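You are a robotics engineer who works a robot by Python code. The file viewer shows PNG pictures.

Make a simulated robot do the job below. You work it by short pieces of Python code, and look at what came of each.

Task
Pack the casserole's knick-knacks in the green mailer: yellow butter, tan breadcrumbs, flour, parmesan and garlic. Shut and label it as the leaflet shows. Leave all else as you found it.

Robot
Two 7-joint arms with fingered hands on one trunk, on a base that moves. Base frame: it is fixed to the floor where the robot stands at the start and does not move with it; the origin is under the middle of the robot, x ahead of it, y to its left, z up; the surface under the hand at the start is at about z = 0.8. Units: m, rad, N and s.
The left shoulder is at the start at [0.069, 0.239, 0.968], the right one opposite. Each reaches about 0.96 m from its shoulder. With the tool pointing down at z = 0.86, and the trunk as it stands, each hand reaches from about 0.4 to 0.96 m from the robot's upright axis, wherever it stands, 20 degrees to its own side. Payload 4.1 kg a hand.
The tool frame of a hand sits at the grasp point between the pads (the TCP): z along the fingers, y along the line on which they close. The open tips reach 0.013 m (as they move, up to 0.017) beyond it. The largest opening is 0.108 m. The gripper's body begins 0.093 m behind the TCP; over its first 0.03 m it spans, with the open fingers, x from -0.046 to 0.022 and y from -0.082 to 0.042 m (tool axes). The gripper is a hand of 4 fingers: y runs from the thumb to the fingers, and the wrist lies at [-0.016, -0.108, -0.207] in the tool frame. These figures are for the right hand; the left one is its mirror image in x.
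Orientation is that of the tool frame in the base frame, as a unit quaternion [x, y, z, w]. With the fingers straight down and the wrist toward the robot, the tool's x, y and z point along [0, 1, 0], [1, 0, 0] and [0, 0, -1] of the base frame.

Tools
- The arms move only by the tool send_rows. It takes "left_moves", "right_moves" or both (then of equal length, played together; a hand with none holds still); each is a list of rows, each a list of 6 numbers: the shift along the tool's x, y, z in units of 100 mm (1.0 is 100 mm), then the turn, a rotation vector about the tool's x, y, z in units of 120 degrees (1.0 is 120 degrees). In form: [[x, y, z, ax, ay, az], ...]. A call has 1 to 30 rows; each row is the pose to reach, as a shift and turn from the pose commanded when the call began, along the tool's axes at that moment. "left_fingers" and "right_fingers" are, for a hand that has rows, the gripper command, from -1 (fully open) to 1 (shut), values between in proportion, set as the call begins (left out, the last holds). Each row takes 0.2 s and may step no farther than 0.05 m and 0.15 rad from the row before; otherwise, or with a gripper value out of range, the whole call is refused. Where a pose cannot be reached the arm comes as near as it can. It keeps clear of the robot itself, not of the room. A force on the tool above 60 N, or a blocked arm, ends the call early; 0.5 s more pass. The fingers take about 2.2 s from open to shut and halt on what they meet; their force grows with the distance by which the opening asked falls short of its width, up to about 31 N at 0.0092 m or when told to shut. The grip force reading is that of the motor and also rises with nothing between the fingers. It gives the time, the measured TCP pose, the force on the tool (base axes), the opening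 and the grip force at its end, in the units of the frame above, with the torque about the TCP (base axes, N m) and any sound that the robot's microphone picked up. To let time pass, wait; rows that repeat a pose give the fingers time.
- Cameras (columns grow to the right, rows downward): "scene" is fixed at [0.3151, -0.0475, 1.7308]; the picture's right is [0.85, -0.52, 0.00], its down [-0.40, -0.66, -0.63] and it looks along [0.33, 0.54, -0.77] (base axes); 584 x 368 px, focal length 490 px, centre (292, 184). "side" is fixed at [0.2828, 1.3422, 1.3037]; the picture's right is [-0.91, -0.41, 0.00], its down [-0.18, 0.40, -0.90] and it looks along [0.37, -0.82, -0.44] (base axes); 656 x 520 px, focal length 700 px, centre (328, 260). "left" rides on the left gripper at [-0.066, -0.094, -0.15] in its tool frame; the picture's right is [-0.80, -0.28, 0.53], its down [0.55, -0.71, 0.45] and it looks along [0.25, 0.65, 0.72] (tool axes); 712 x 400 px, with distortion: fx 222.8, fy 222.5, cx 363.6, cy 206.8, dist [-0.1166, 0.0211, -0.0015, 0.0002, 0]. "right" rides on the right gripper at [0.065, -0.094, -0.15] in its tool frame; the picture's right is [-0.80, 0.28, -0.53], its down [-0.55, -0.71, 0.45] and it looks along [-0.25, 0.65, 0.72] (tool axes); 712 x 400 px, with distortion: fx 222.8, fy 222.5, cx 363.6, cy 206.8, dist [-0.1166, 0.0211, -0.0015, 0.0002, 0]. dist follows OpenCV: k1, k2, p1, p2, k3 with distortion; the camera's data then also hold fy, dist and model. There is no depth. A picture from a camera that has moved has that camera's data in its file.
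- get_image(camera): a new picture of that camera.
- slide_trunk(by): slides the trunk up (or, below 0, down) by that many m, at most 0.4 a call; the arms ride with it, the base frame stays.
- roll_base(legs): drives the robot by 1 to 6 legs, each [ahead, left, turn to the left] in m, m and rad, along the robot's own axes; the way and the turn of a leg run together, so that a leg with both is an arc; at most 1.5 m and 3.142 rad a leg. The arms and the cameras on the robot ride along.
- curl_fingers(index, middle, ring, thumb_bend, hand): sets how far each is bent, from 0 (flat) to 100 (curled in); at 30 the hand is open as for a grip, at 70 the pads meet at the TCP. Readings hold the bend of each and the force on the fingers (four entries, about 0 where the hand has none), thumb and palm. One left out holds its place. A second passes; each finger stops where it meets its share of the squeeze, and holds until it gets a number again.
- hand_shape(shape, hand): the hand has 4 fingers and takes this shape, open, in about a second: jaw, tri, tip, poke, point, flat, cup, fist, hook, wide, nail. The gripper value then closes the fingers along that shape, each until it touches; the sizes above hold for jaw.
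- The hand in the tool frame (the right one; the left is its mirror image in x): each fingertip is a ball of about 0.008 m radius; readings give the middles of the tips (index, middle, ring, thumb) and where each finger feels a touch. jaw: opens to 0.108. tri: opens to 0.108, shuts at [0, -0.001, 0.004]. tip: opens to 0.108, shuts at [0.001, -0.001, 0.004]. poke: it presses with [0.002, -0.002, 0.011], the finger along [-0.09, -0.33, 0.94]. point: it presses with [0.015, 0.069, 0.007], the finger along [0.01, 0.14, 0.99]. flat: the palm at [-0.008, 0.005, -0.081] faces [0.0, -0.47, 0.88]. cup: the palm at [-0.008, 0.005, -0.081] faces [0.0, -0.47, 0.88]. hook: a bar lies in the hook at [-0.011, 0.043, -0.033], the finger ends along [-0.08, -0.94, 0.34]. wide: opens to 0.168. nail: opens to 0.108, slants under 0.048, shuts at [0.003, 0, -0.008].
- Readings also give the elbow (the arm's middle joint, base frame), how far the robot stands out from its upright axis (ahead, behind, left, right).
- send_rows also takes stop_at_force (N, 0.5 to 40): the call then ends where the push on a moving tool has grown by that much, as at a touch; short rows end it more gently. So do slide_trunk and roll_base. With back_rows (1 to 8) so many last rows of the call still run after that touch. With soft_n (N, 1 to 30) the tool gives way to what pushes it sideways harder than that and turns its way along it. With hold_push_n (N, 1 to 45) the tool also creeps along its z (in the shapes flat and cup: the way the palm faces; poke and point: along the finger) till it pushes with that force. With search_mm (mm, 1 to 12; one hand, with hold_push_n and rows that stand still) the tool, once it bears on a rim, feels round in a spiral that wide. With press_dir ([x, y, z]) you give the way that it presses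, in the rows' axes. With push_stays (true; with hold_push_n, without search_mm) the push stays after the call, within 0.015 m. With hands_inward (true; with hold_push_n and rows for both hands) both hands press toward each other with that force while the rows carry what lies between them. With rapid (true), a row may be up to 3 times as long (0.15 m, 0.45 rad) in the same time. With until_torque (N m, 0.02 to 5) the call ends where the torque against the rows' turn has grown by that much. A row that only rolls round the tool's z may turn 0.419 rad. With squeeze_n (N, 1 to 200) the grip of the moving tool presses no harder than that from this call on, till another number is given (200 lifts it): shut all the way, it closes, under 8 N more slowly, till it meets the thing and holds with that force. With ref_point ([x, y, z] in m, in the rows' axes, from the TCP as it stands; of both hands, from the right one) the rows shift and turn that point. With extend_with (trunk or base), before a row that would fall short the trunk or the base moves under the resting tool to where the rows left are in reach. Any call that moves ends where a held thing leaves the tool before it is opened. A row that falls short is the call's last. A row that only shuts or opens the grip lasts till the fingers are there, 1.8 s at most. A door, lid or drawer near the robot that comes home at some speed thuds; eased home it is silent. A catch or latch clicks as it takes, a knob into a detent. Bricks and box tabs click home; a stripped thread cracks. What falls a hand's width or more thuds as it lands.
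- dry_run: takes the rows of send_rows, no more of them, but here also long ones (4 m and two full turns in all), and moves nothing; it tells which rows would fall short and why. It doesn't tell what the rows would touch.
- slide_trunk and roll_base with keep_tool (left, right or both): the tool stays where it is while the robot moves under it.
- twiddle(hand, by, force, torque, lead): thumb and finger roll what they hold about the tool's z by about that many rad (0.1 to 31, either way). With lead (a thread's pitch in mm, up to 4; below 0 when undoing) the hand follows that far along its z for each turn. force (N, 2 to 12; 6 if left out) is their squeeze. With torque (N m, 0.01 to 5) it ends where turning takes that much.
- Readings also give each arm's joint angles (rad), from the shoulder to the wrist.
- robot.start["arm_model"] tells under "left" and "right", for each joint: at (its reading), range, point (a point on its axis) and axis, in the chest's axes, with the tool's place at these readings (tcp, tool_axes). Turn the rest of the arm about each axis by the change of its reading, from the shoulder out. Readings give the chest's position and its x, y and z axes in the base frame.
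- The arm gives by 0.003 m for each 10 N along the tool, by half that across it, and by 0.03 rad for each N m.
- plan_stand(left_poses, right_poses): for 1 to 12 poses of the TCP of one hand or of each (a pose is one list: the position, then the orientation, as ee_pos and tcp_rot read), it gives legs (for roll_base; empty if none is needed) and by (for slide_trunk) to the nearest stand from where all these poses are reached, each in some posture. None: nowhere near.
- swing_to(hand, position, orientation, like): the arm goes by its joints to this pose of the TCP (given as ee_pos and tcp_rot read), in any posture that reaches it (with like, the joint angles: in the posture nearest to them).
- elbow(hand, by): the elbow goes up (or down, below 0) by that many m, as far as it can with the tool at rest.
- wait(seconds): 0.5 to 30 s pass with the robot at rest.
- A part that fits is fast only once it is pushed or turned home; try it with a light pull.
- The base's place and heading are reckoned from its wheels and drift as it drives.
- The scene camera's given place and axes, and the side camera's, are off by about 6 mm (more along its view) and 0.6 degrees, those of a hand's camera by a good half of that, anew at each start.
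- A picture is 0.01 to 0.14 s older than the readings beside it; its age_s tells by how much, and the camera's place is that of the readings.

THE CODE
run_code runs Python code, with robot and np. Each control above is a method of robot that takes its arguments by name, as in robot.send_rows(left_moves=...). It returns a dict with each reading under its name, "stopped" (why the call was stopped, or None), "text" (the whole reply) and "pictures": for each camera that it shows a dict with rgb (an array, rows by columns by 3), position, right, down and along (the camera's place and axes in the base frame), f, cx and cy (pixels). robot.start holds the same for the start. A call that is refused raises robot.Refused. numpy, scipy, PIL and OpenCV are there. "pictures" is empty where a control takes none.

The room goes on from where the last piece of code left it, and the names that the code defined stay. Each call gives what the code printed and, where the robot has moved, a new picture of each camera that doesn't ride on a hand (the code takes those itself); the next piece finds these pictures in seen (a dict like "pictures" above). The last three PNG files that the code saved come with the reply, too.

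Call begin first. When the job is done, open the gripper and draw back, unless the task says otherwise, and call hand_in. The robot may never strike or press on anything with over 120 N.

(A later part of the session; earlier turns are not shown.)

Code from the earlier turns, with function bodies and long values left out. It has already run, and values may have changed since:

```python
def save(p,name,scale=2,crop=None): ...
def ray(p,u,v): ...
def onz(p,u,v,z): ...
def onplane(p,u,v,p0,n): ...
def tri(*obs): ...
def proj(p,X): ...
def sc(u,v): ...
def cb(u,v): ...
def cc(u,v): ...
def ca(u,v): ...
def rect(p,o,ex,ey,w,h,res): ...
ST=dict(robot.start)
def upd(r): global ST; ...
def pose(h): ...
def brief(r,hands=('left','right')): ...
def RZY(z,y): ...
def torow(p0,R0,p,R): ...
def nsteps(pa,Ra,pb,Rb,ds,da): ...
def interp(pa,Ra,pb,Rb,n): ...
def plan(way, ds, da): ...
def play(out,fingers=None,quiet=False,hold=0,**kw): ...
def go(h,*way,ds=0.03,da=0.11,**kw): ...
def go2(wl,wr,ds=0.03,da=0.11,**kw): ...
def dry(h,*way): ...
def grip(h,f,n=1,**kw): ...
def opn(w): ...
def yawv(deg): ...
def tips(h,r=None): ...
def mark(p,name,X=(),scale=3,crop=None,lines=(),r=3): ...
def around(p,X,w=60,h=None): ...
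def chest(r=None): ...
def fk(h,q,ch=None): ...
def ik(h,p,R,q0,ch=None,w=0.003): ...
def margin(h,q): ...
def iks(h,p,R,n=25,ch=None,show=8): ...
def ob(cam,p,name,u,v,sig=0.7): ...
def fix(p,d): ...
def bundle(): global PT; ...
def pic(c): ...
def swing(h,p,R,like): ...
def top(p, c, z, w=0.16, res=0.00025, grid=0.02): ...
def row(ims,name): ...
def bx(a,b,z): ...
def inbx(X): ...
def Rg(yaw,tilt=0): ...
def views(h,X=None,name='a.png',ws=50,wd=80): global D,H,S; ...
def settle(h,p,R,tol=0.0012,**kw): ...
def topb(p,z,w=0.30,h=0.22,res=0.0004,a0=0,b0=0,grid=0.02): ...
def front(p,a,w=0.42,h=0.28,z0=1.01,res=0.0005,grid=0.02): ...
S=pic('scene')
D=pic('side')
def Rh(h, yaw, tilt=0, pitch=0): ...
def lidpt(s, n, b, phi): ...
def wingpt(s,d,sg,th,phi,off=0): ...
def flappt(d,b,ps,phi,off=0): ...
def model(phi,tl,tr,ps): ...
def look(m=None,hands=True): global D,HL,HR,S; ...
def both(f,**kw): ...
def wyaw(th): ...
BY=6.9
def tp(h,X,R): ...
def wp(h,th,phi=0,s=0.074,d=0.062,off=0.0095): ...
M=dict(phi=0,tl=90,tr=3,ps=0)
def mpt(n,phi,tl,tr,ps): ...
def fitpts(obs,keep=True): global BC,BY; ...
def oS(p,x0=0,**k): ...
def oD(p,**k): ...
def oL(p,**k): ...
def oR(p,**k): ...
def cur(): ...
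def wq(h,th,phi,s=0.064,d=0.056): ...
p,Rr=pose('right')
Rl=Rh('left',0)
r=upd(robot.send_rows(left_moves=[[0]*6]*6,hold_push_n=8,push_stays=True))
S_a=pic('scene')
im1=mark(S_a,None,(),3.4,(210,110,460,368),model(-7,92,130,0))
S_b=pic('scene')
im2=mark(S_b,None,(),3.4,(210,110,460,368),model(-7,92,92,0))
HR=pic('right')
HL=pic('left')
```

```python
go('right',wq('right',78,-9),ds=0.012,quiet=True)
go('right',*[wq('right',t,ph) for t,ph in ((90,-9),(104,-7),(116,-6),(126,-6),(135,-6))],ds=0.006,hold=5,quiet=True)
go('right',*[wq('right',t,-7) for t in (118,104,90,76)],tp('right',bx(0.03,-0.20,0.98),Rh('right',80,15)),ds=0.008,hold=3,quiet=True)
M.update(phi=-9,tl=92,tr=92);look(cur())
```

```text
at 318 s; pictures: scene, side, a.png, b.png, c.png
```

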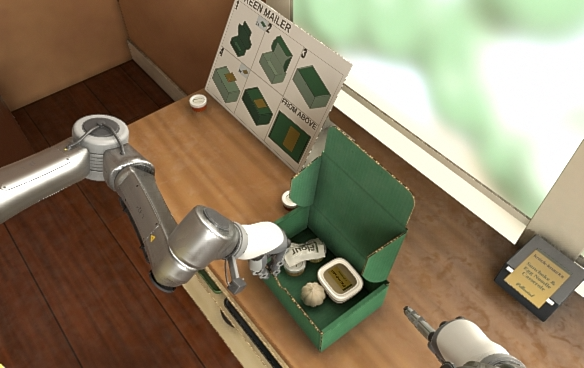

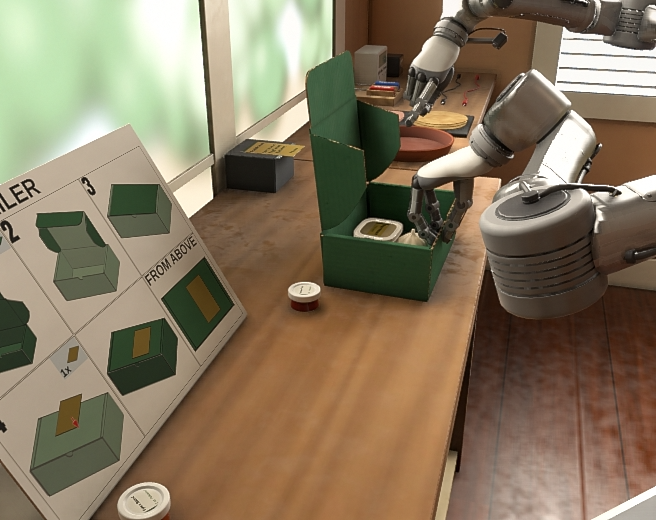

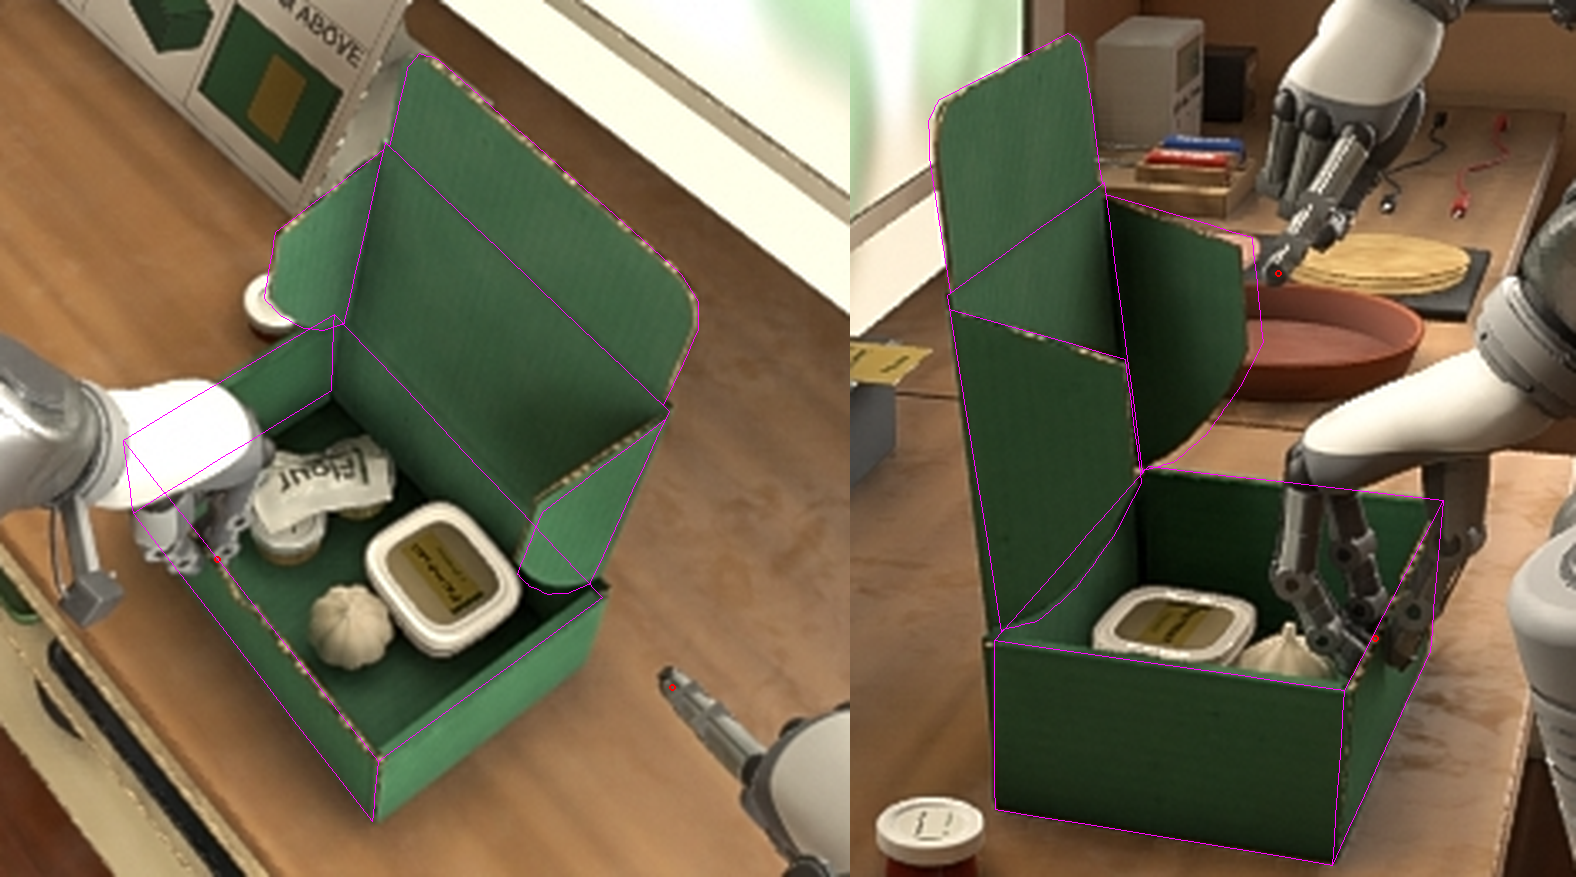

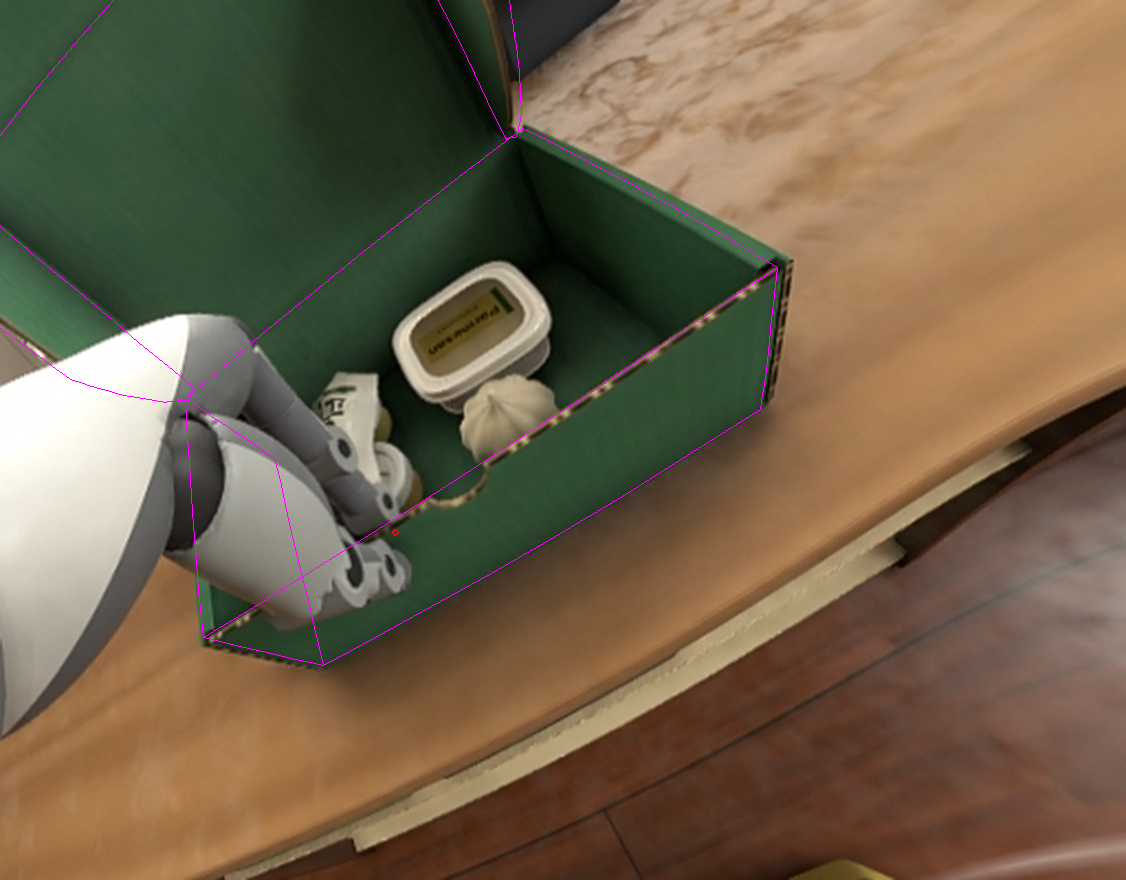

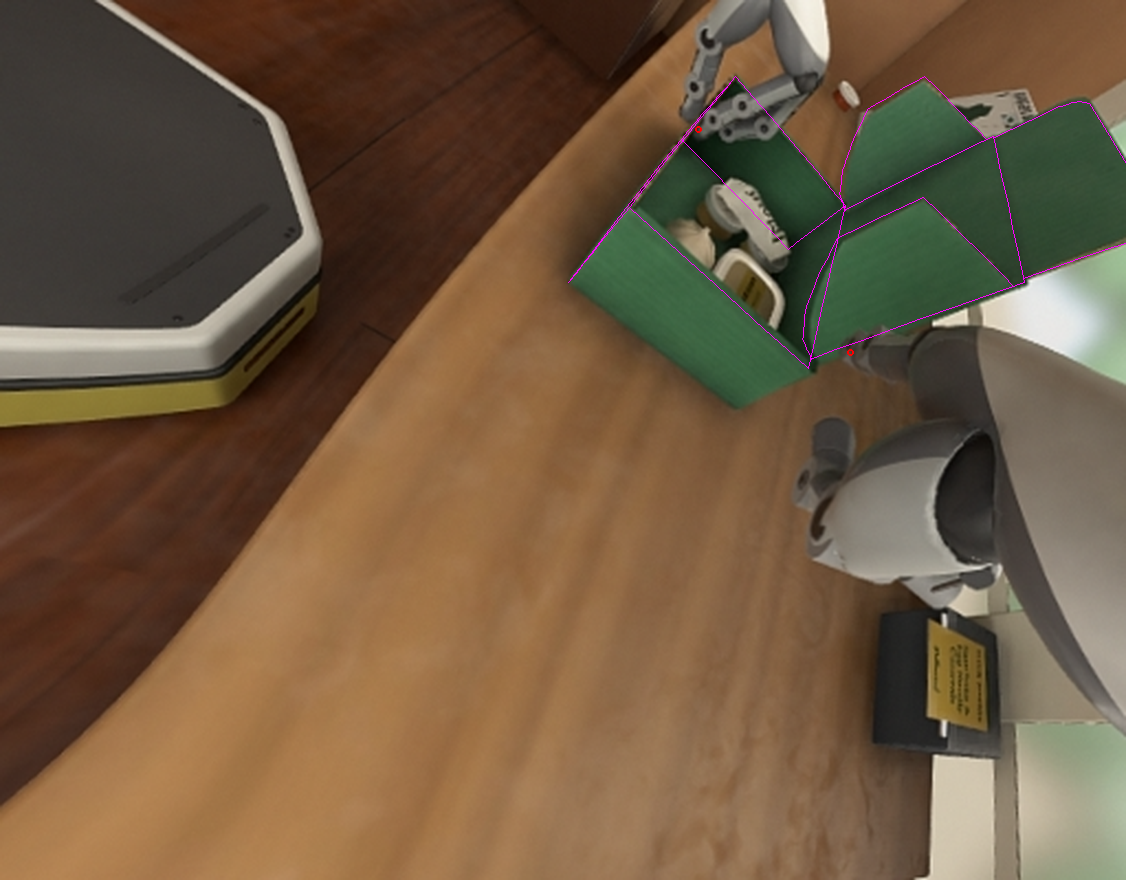

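```python
fitpts(oS(S,FRt=(381,760),FRb=(375,821),cL=(384,143),cR=(670,404),wL=(277,232),wR=(536,496),BRb=(586,665))+oD(D,BLb=(996,808),FLb=(1334,864),FLt=(1348,690),wL=(1127,361),wR=(1240,243),cL=(947,293),cR=(1103,187))+oL(HL,FRt=(790,262),FRb=(778,399),FLb=(324,665),FLt=(203,643))+oR(HR,FRb=(568,280),BRb=(738,409),wR=(921,197),wL=(923,78),cR=(1027,283)))
p,Rl=pose('left')
go('left',(p+[0,0,0.002],Rl),quiet=True)
grip('left',opn(0.035),5)
go('left',(p+[0,0,0.07],Rl),ds=0.012,quiet=True)
go('left',(bx(-0.10,0.05,1.0),Rh('left',20,0,-15)),quiet=True)
upd(robot.hand_shape(shape='point',hand='left'))
RS=Rh('left',28,0,-28)
def sup(s,phi,n=0.0095,b=-0.052): return tp('left',lidpt(s,n,b,phi),RS)
def fp(ps,phi,r=0.058,off=0.0095,b=-0.078): return tp('right',flappt(r,b,ps,phi,off),Rh('right',float(np.interp(ps,[0,40,100],[88,88,75])),15,14))
dry('left',sup(0.132,0,0.05),sup(0.132,0),sup(0.098,0))
dry('right',tp('right',bx(0.08,-0.19,1.1),Rh('right',85,15,14)),fp(0,-9,off=0.025,b=-0.15),fp(0,-9,off=0.025),fp(0,0),fp(40,0),fp(80,0),fp(112,0))
```

```text
BC [0.603  0.3499 0.    ] BY 5.2 {'phi': -9.3, 'tl': 91.8, 'tr': 99.3, 'ps': 0.0} res [1.  0.5 0.4 2.  0.6 0.7 0.8 0.3 0.6 0.3 0.8 1.3 0.8 1.5 4.5 7.5 1.4 2.4 2.1 1.1 2.8 1.3 1.2]
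t=321.2 stop=None
  left p=[0.5229 0.3843 0.8739] F=[0.3 0.8 0.2] M=[0.   0.   0.02] open=0.0355 gf=0.0 ff=[0.0, 0.0, 0.1, 0.0, 0.1, 0.0]
every row is in reach
left fingertips at the last pose, as now bent (base frame): [[0.658, 0.309, 0.945], [0.581, 0.369, 0.955], [0.581, 0.387, 0.962], [0.619, 0.33, 0.955]]
every row is in reach
right fingertips at the last pose, as now bent (base frame): [[0.632, 0.272, 1.024], [0.621, 0.176, 1.09], [0.636, 0.173, 1.101], [0.617, 0.211, 1.045]]
at 326 s; pictures: scene, side
```

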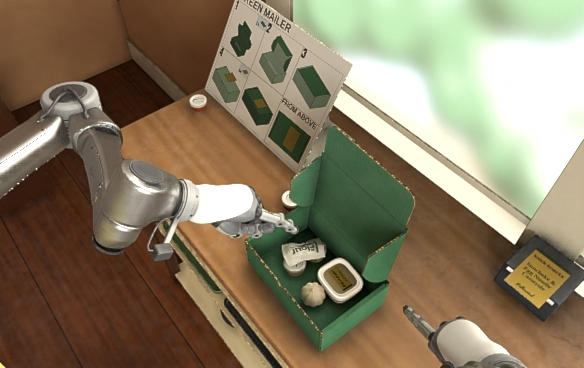

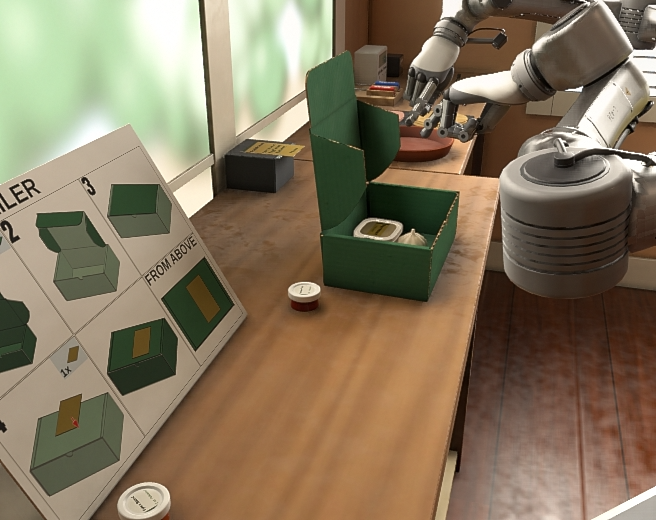

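```python
upd(robot.curl_fingers(index=0,hand='left'));upd(robot.curl_fingers(index=0,hand='right'))
go('left',sup(0.13,0,0.06),sup(0.132,0),ds=0.015)
go('right',tp('right',bx(0.06,-0.20,1.07),Rh('right',85,15,10)),fp(0,-9.3,off=0.025,b=-0.16),fp(0,-9.3,off=0.025),ds=0.02)
print(ST['left_fingertips'][0],ST['right_fingertips'][0])
look(cur())
```

```text
t=332.0 stop=None
  left p=[0.6053 0.3472 0.9443] F=[-0.6 -0.5  0.2] M=[-0.01 -0.02  0.02] open=0.0546 gf=0.0 ff=[0.1, 0.0, 0.0, 0.0, 0.0, 0.0]
  err left [-0.0039  0.0002 -0.0007] 0.007 elbow [0.3132, 0.7498, 1.0173] q [ 1.06  0.7  -1.2   2.08  0.18 -1.08  1.26]
t=335.8 stop=None
  right p=[0.7674 0.1791 1.0914] F=[-0.9 -0.3 -0.1] M=[ 0.03 -0.01 -0.04] open=0.0494 gf=0.0 ff=[0.0, 0.0, 0.0, 0.1, 0.1, 0.1]
  err right [ 0.0014  0.0004 -0.0015] 0.009 elbow [0.4409, -0.0388, 1.2022] q [ 1.5   0.83 -0.88  1.21  1.63 -1.51 -0.83]
[-0.0126, 0.1041, -0.0262] [0.0121, 0.0987, -0.021]
at 336 s; pictures: scene, side, a.png, b.png, c.png
```

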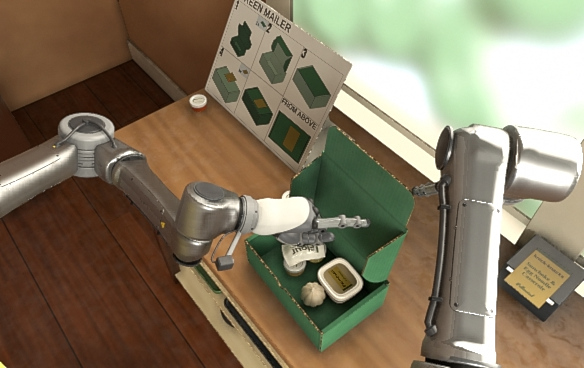

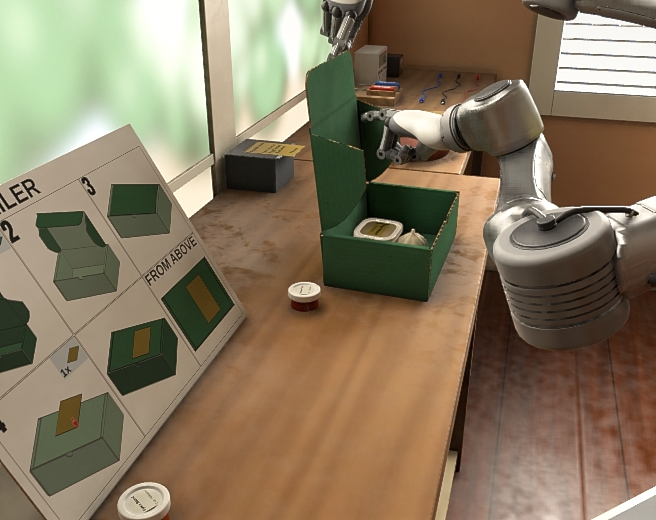

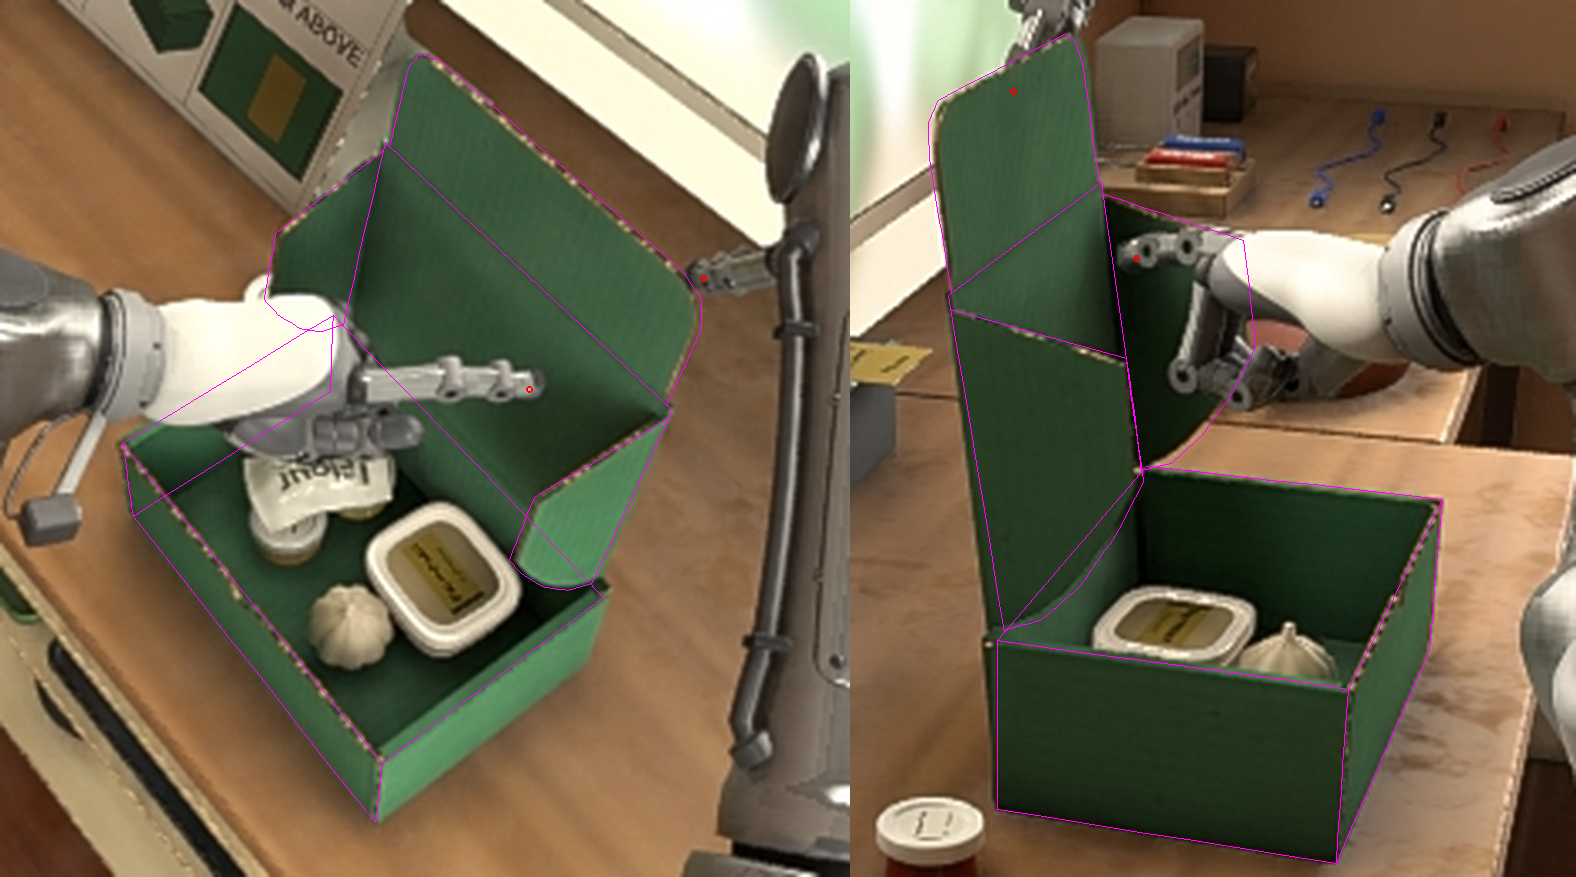

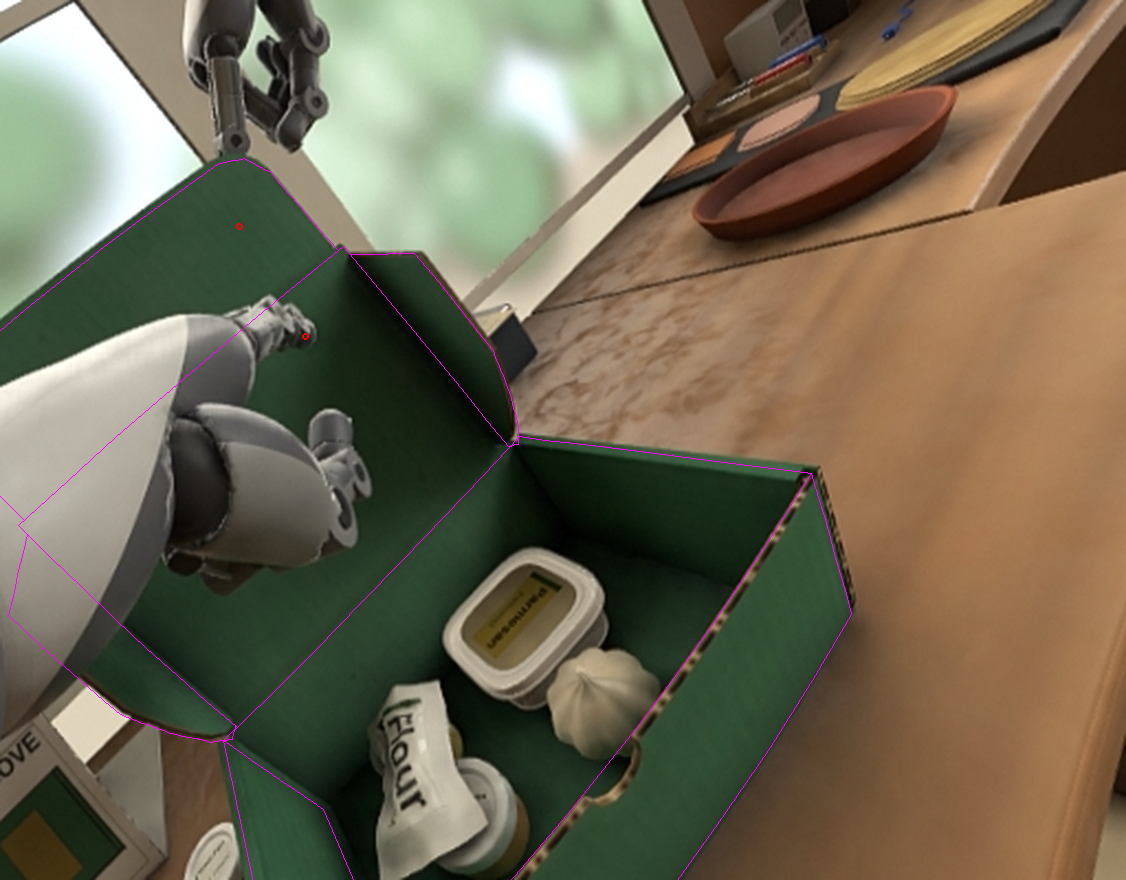

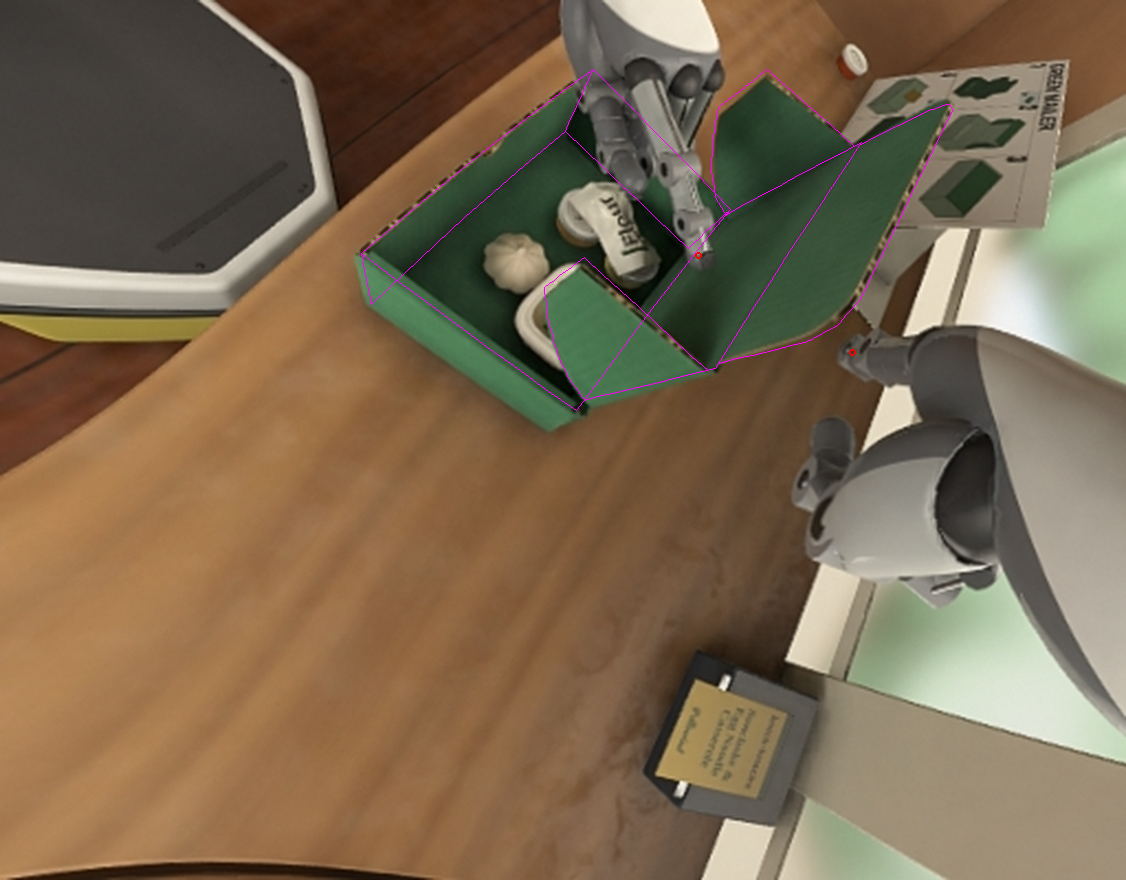

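```python
go('right',fp(0,-9.3),fp(0,-4),fp(2,0),fp(12,0),fp(24,0),fp(36,0),ds=0.006,hold=3);brief(ST)
look((0,92,98,33),False)
```

```text
t=340.5 stop=None
  right p=[0.6817 0.1694 1.0951] F=[4.2 0.  0.5] M=[ 0.02 -0.02 -0.44] open=0.0517 gf=1.9 ff=[4.0, 0.0, 0.0, 0.1, 0.1, 0.0]
  err right [ 0.0007 -0.0016  0.0009] 0.011 elbow [0.4094, -0.112, 1.1864] q [ 1.39  1.01 -0.82  1.66  1.66 -1.49 -0.58]
t=340.5 stop=None
  left p=[0.6068 0.3463 0.9445] F=[-4.5  0.1 -1.6] M=[ 0.   -0.3  -0.28] open=0.0543 gf=2.6 ff=[4.9, 0.0, 0.0, 0.2, 0.0, 0.0]
  right p=[0.6817 0.1694 1.0951] F=[4.2 0.  0.5] M=[ 0.02 -0.02 -0.44] open=0.0517 gf=1.9 ff=[4.0, 0.0, 0.0, 0.1, 0.1, 0.0]
at 341 s; pictures: scene, side, a.png
```

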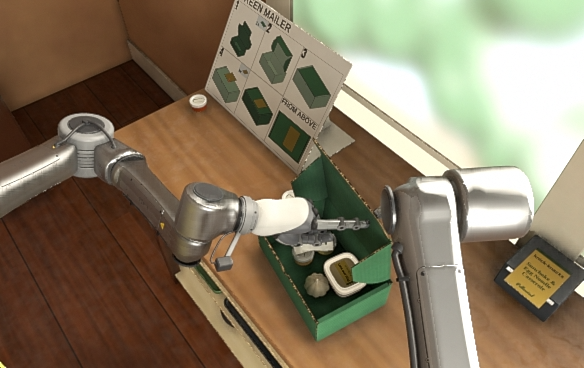

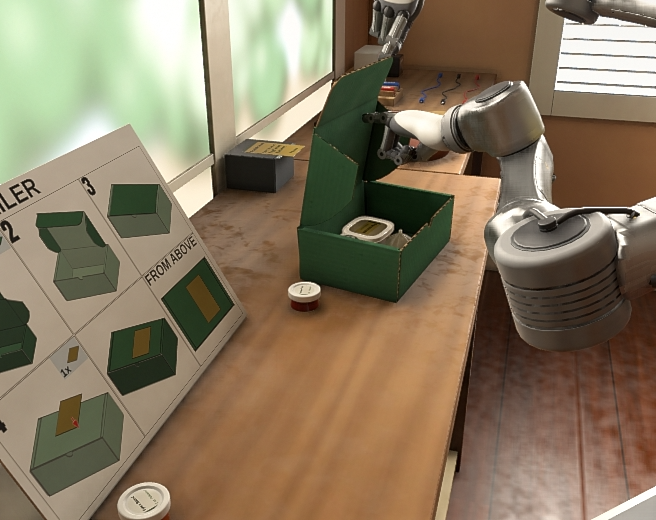

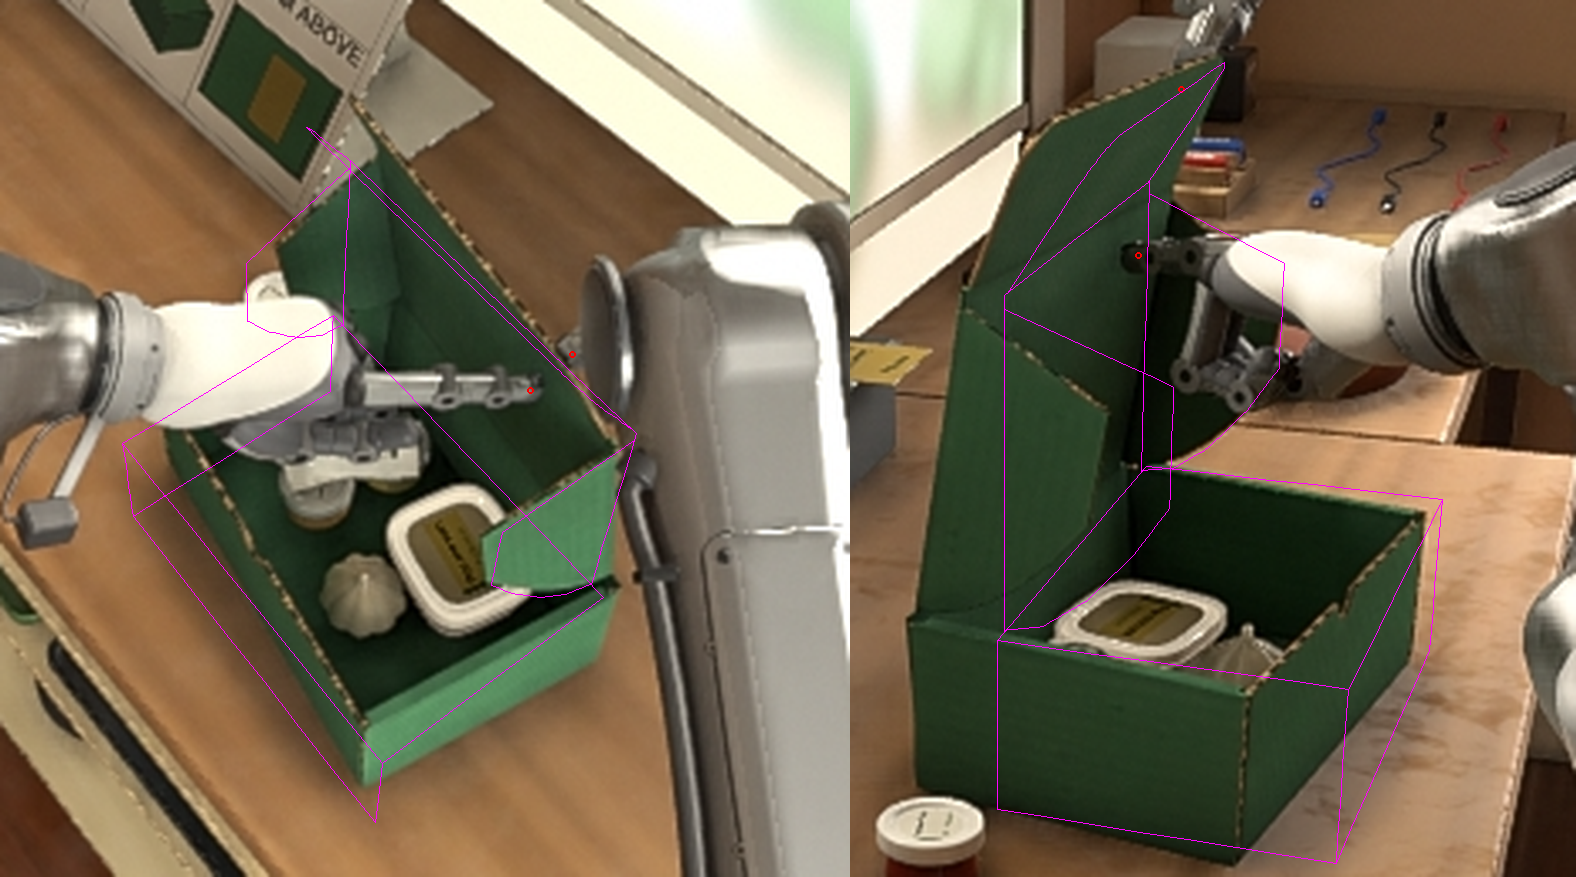

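```python
M.update(phi=8,ps=22)
fitpts(oS(S,FRt=(364,727),FRb=(364,783),cL=(375,160),cR=(620,445),wL=(276,243),wR=(483,535),BRb=(597,660),BRt=(619,585))+oD(D,BLb=(917,785),FLb=(1238,863),FLt=(1245,693),BLt=(910,620),wL=(1106,408),cL=(961,291),FRt=(1424,512),FRb=(1413,662),fL=(1028,148),fR=(1221,62)))
print('red',inbx(PT['red']),'tips',inbx(tips('left')[0]),inbx(tips('right')[0]))
look(cur())
```

```text
BC [0.6261 0.3595 0.    ] BY -2.9 {'phi': 6.7, 'tl': 91.3, 'tr': 96.9, 'ps': 17.5} res [1.7 1.2 4.4 0.4 0.4 0.2 0.9 2.8 1.9 1.6 0.8 2.  0.7 0.8 0.9 1.3 2.6 0.4]
red [0.0355 0.1895 0.8266] tips [ 0.0512 -0.0531  1.0172] [ 0.0441 -0.0839  1.091 ]
at 341 s; pictures: a.png, b.png, c.png
```

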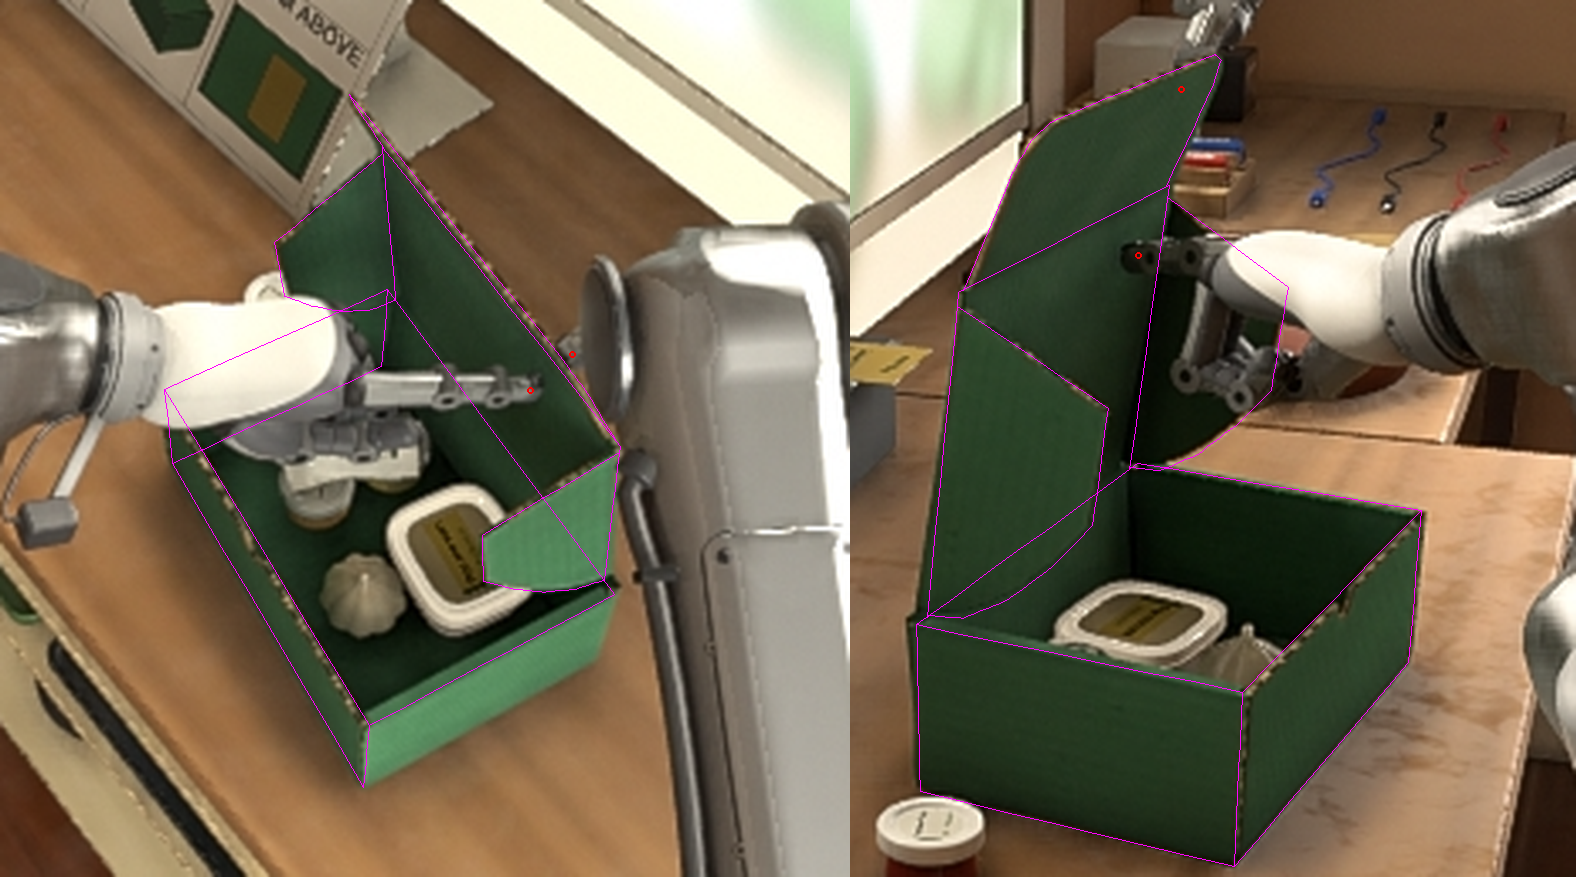

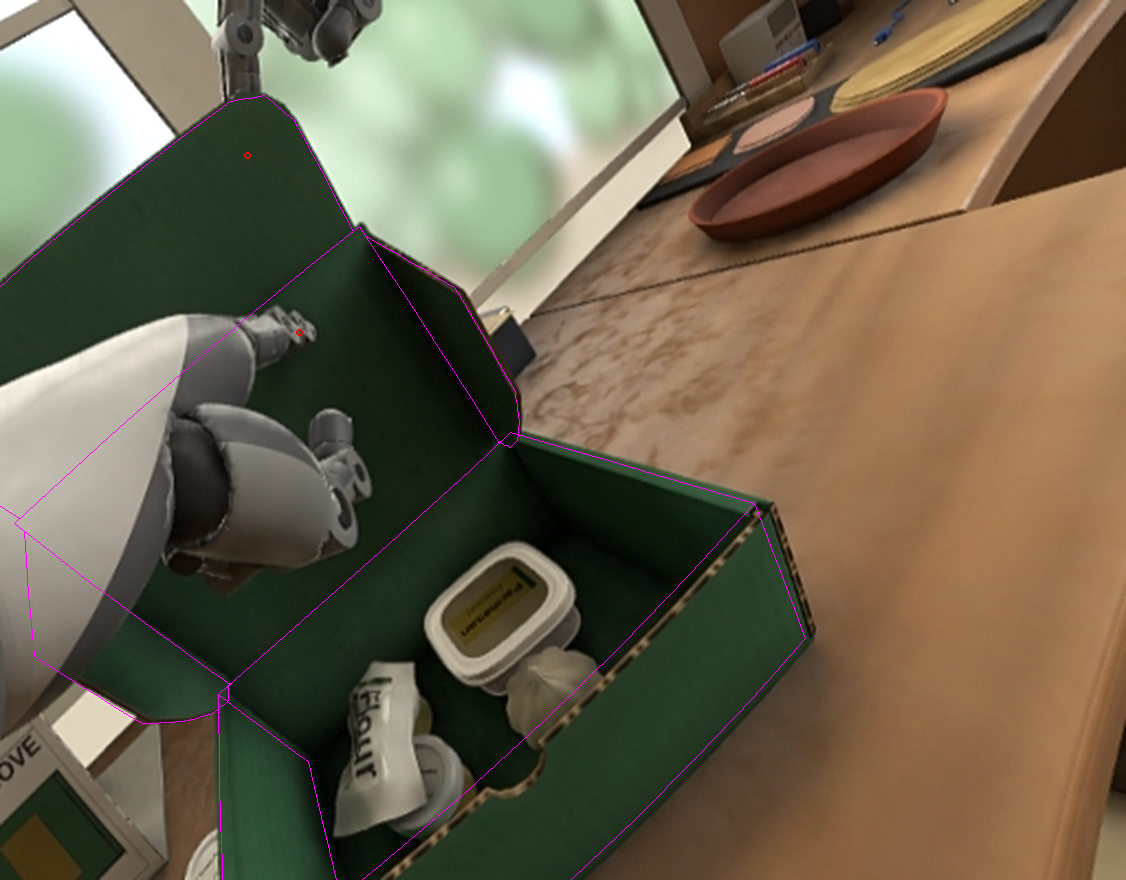

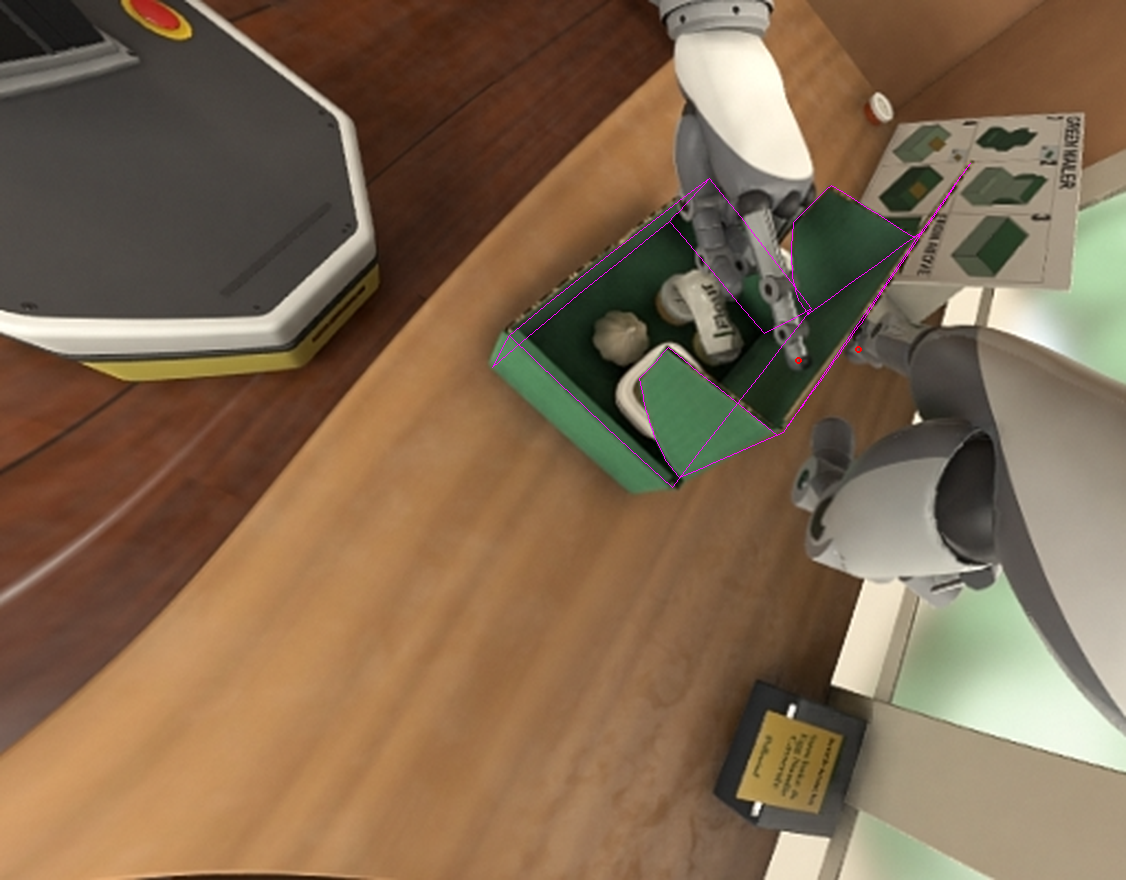

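```python
p,R=pose('right')
go('right',(p+0.03*yawv(BY),R),(p+0.085*yawv(BY)+[0,0,0.005],R),ds=0.008,quiet=True)
RS=Rh('left',22,0,-28)
def sup(s,phi,n=0.0095,b=-0.035): return tp('left',lidpt(s,n,b,phi),RS)
def fp(ps,phi,r=0.060,off=0.0095,b=-0.036): return tp('right',flappt(r,b,ps,phi,off),Rh('right',float(np.interp(ps,[0,40,100],[94,90,75])),15,26))
go('left',sup(0.134,6,0.02),ds=0.01)
dry('right',fp(0,-9,off=0.025),fp(0,0),fp(40,5),fp(80,5),fp(112,5))
look((-7,92,97,5),False)
```

```text
t=344.3 stop=None
  left p=[0.6035 0.3674 0.9451] F=[0.1 0.5 0.6] M=[-0.02  0.03 -0.03] open=0.0547 gf=0.0 ff=[0.0, 0.0, 0.0, 0.1, 0.1, 0.0]
  err left [0.0002 0.0001 0.0009] 0.01 elbow [0.2978, 0.774, 1.017] q [ 1.03  0.76 -1.18  2.11  0.2  -1.02  1.23]
every row is in reach
right fingertips at the last pose, as now bent (base frame): [[0.632, 0.324, 1.018], [0.607, 0.24, 1.1], [0.621, 0.236, 1.112], [0.606, 0.266, 1.05]]
at 344 s; pictures: scene, side, a.png
```

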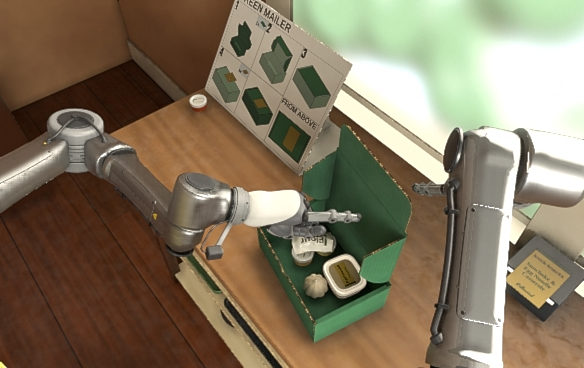

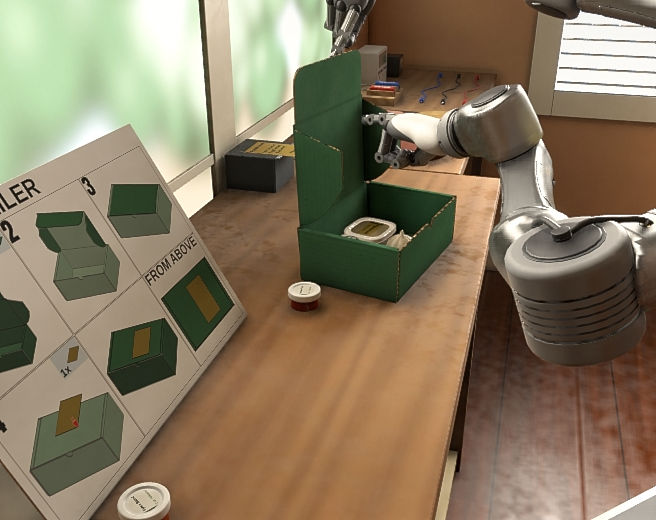

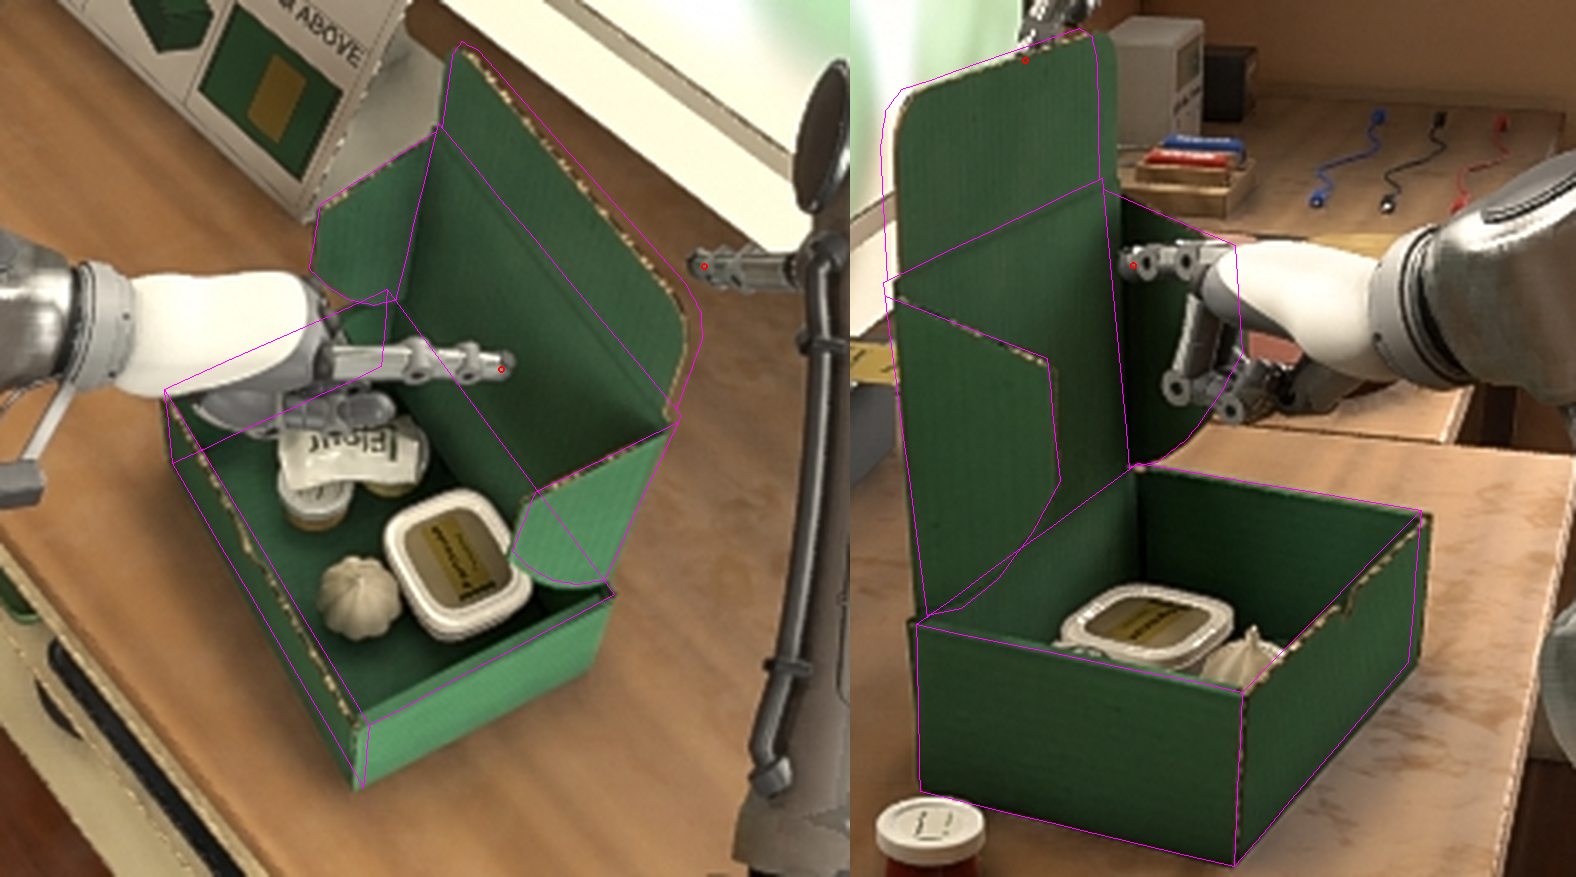

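```python
fitpts(oS(S,FRt=(357,730),FRb=(356,790),cL=(435,130),cR=(678,424),wL=(318,211),wR=(525,500),BRb=(592,666),FLt=(161,398))+oD(D,BLb=(917,786),FLb=(1238,864),FLt=(1245,694),BLt=(910,621),wL=(1050,362),cL=(893,281),FRt=(1432,515),FRb=(1420,664),fL=(903,108),fR=(1112,38)))
go('right',fp(6,-5,off=0.03),ds=0.015,quiet=True)
go('left',sup(0.134,8),ds=0.01,quiet=True)
go('right',fp(6,-5),fp(8,2),fp(12,8),fp(24,8),fp(36,8),fp(46,8),ds=0.006,hold=3);brief(ST)
look((8,92,97,40),False)
```

```text
BC [0.6232 0.3583 0.    ] BY -3.9 {'phi': -6.3, 'tl': 91.1, 'tr': 97.6, 'ps': 6.9} res [1.3 0.3 0.7 1.1 1.  0.2 1.  2.6 1.9 1.2 0.6 2.8 1.1 0.2 0.9 0.7 0.5 0.4]
t=352.1 stop=None
  right p=[0.6325 0.2159 1.1056] F=[ 4.6 -2.   1.9] M=[ 0.18 -0.09 -0.51] open=0.0568 gf=2.2 ff=[4.8, 0.1, 0.1, 0.0, 0.1, 0.0]
  err right [ 0.0001 -0.0007  0.001 ] 0.017 elbow [0.4271, -0.0688, 1.2166] q [ 1.53  0.93 -0.95  1.79  1.56 -1.64 -0.17]
t=352.1 stop=None
  left p=[0.6027 0.3642 0.9458] F=[-6.1  1.2  0.1] M=[-0.1  -0.37 -0.11] open=0.0521 gf=2.6 ff=[6.1, 0.0, 0.0, 0.0, 0.1, 0.0]
  right p=[0.6325 0.2159 1.1056] F=[ 4.6 -2.   1.9] M=[ 0.18 -0.09 -0.51] open=0.0568 gf=2.2 ff=[4.8, 0.1, 0.1, 0.0, 0.1, 0.0]
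at 352 s; pictures: scene, side, a.png
```

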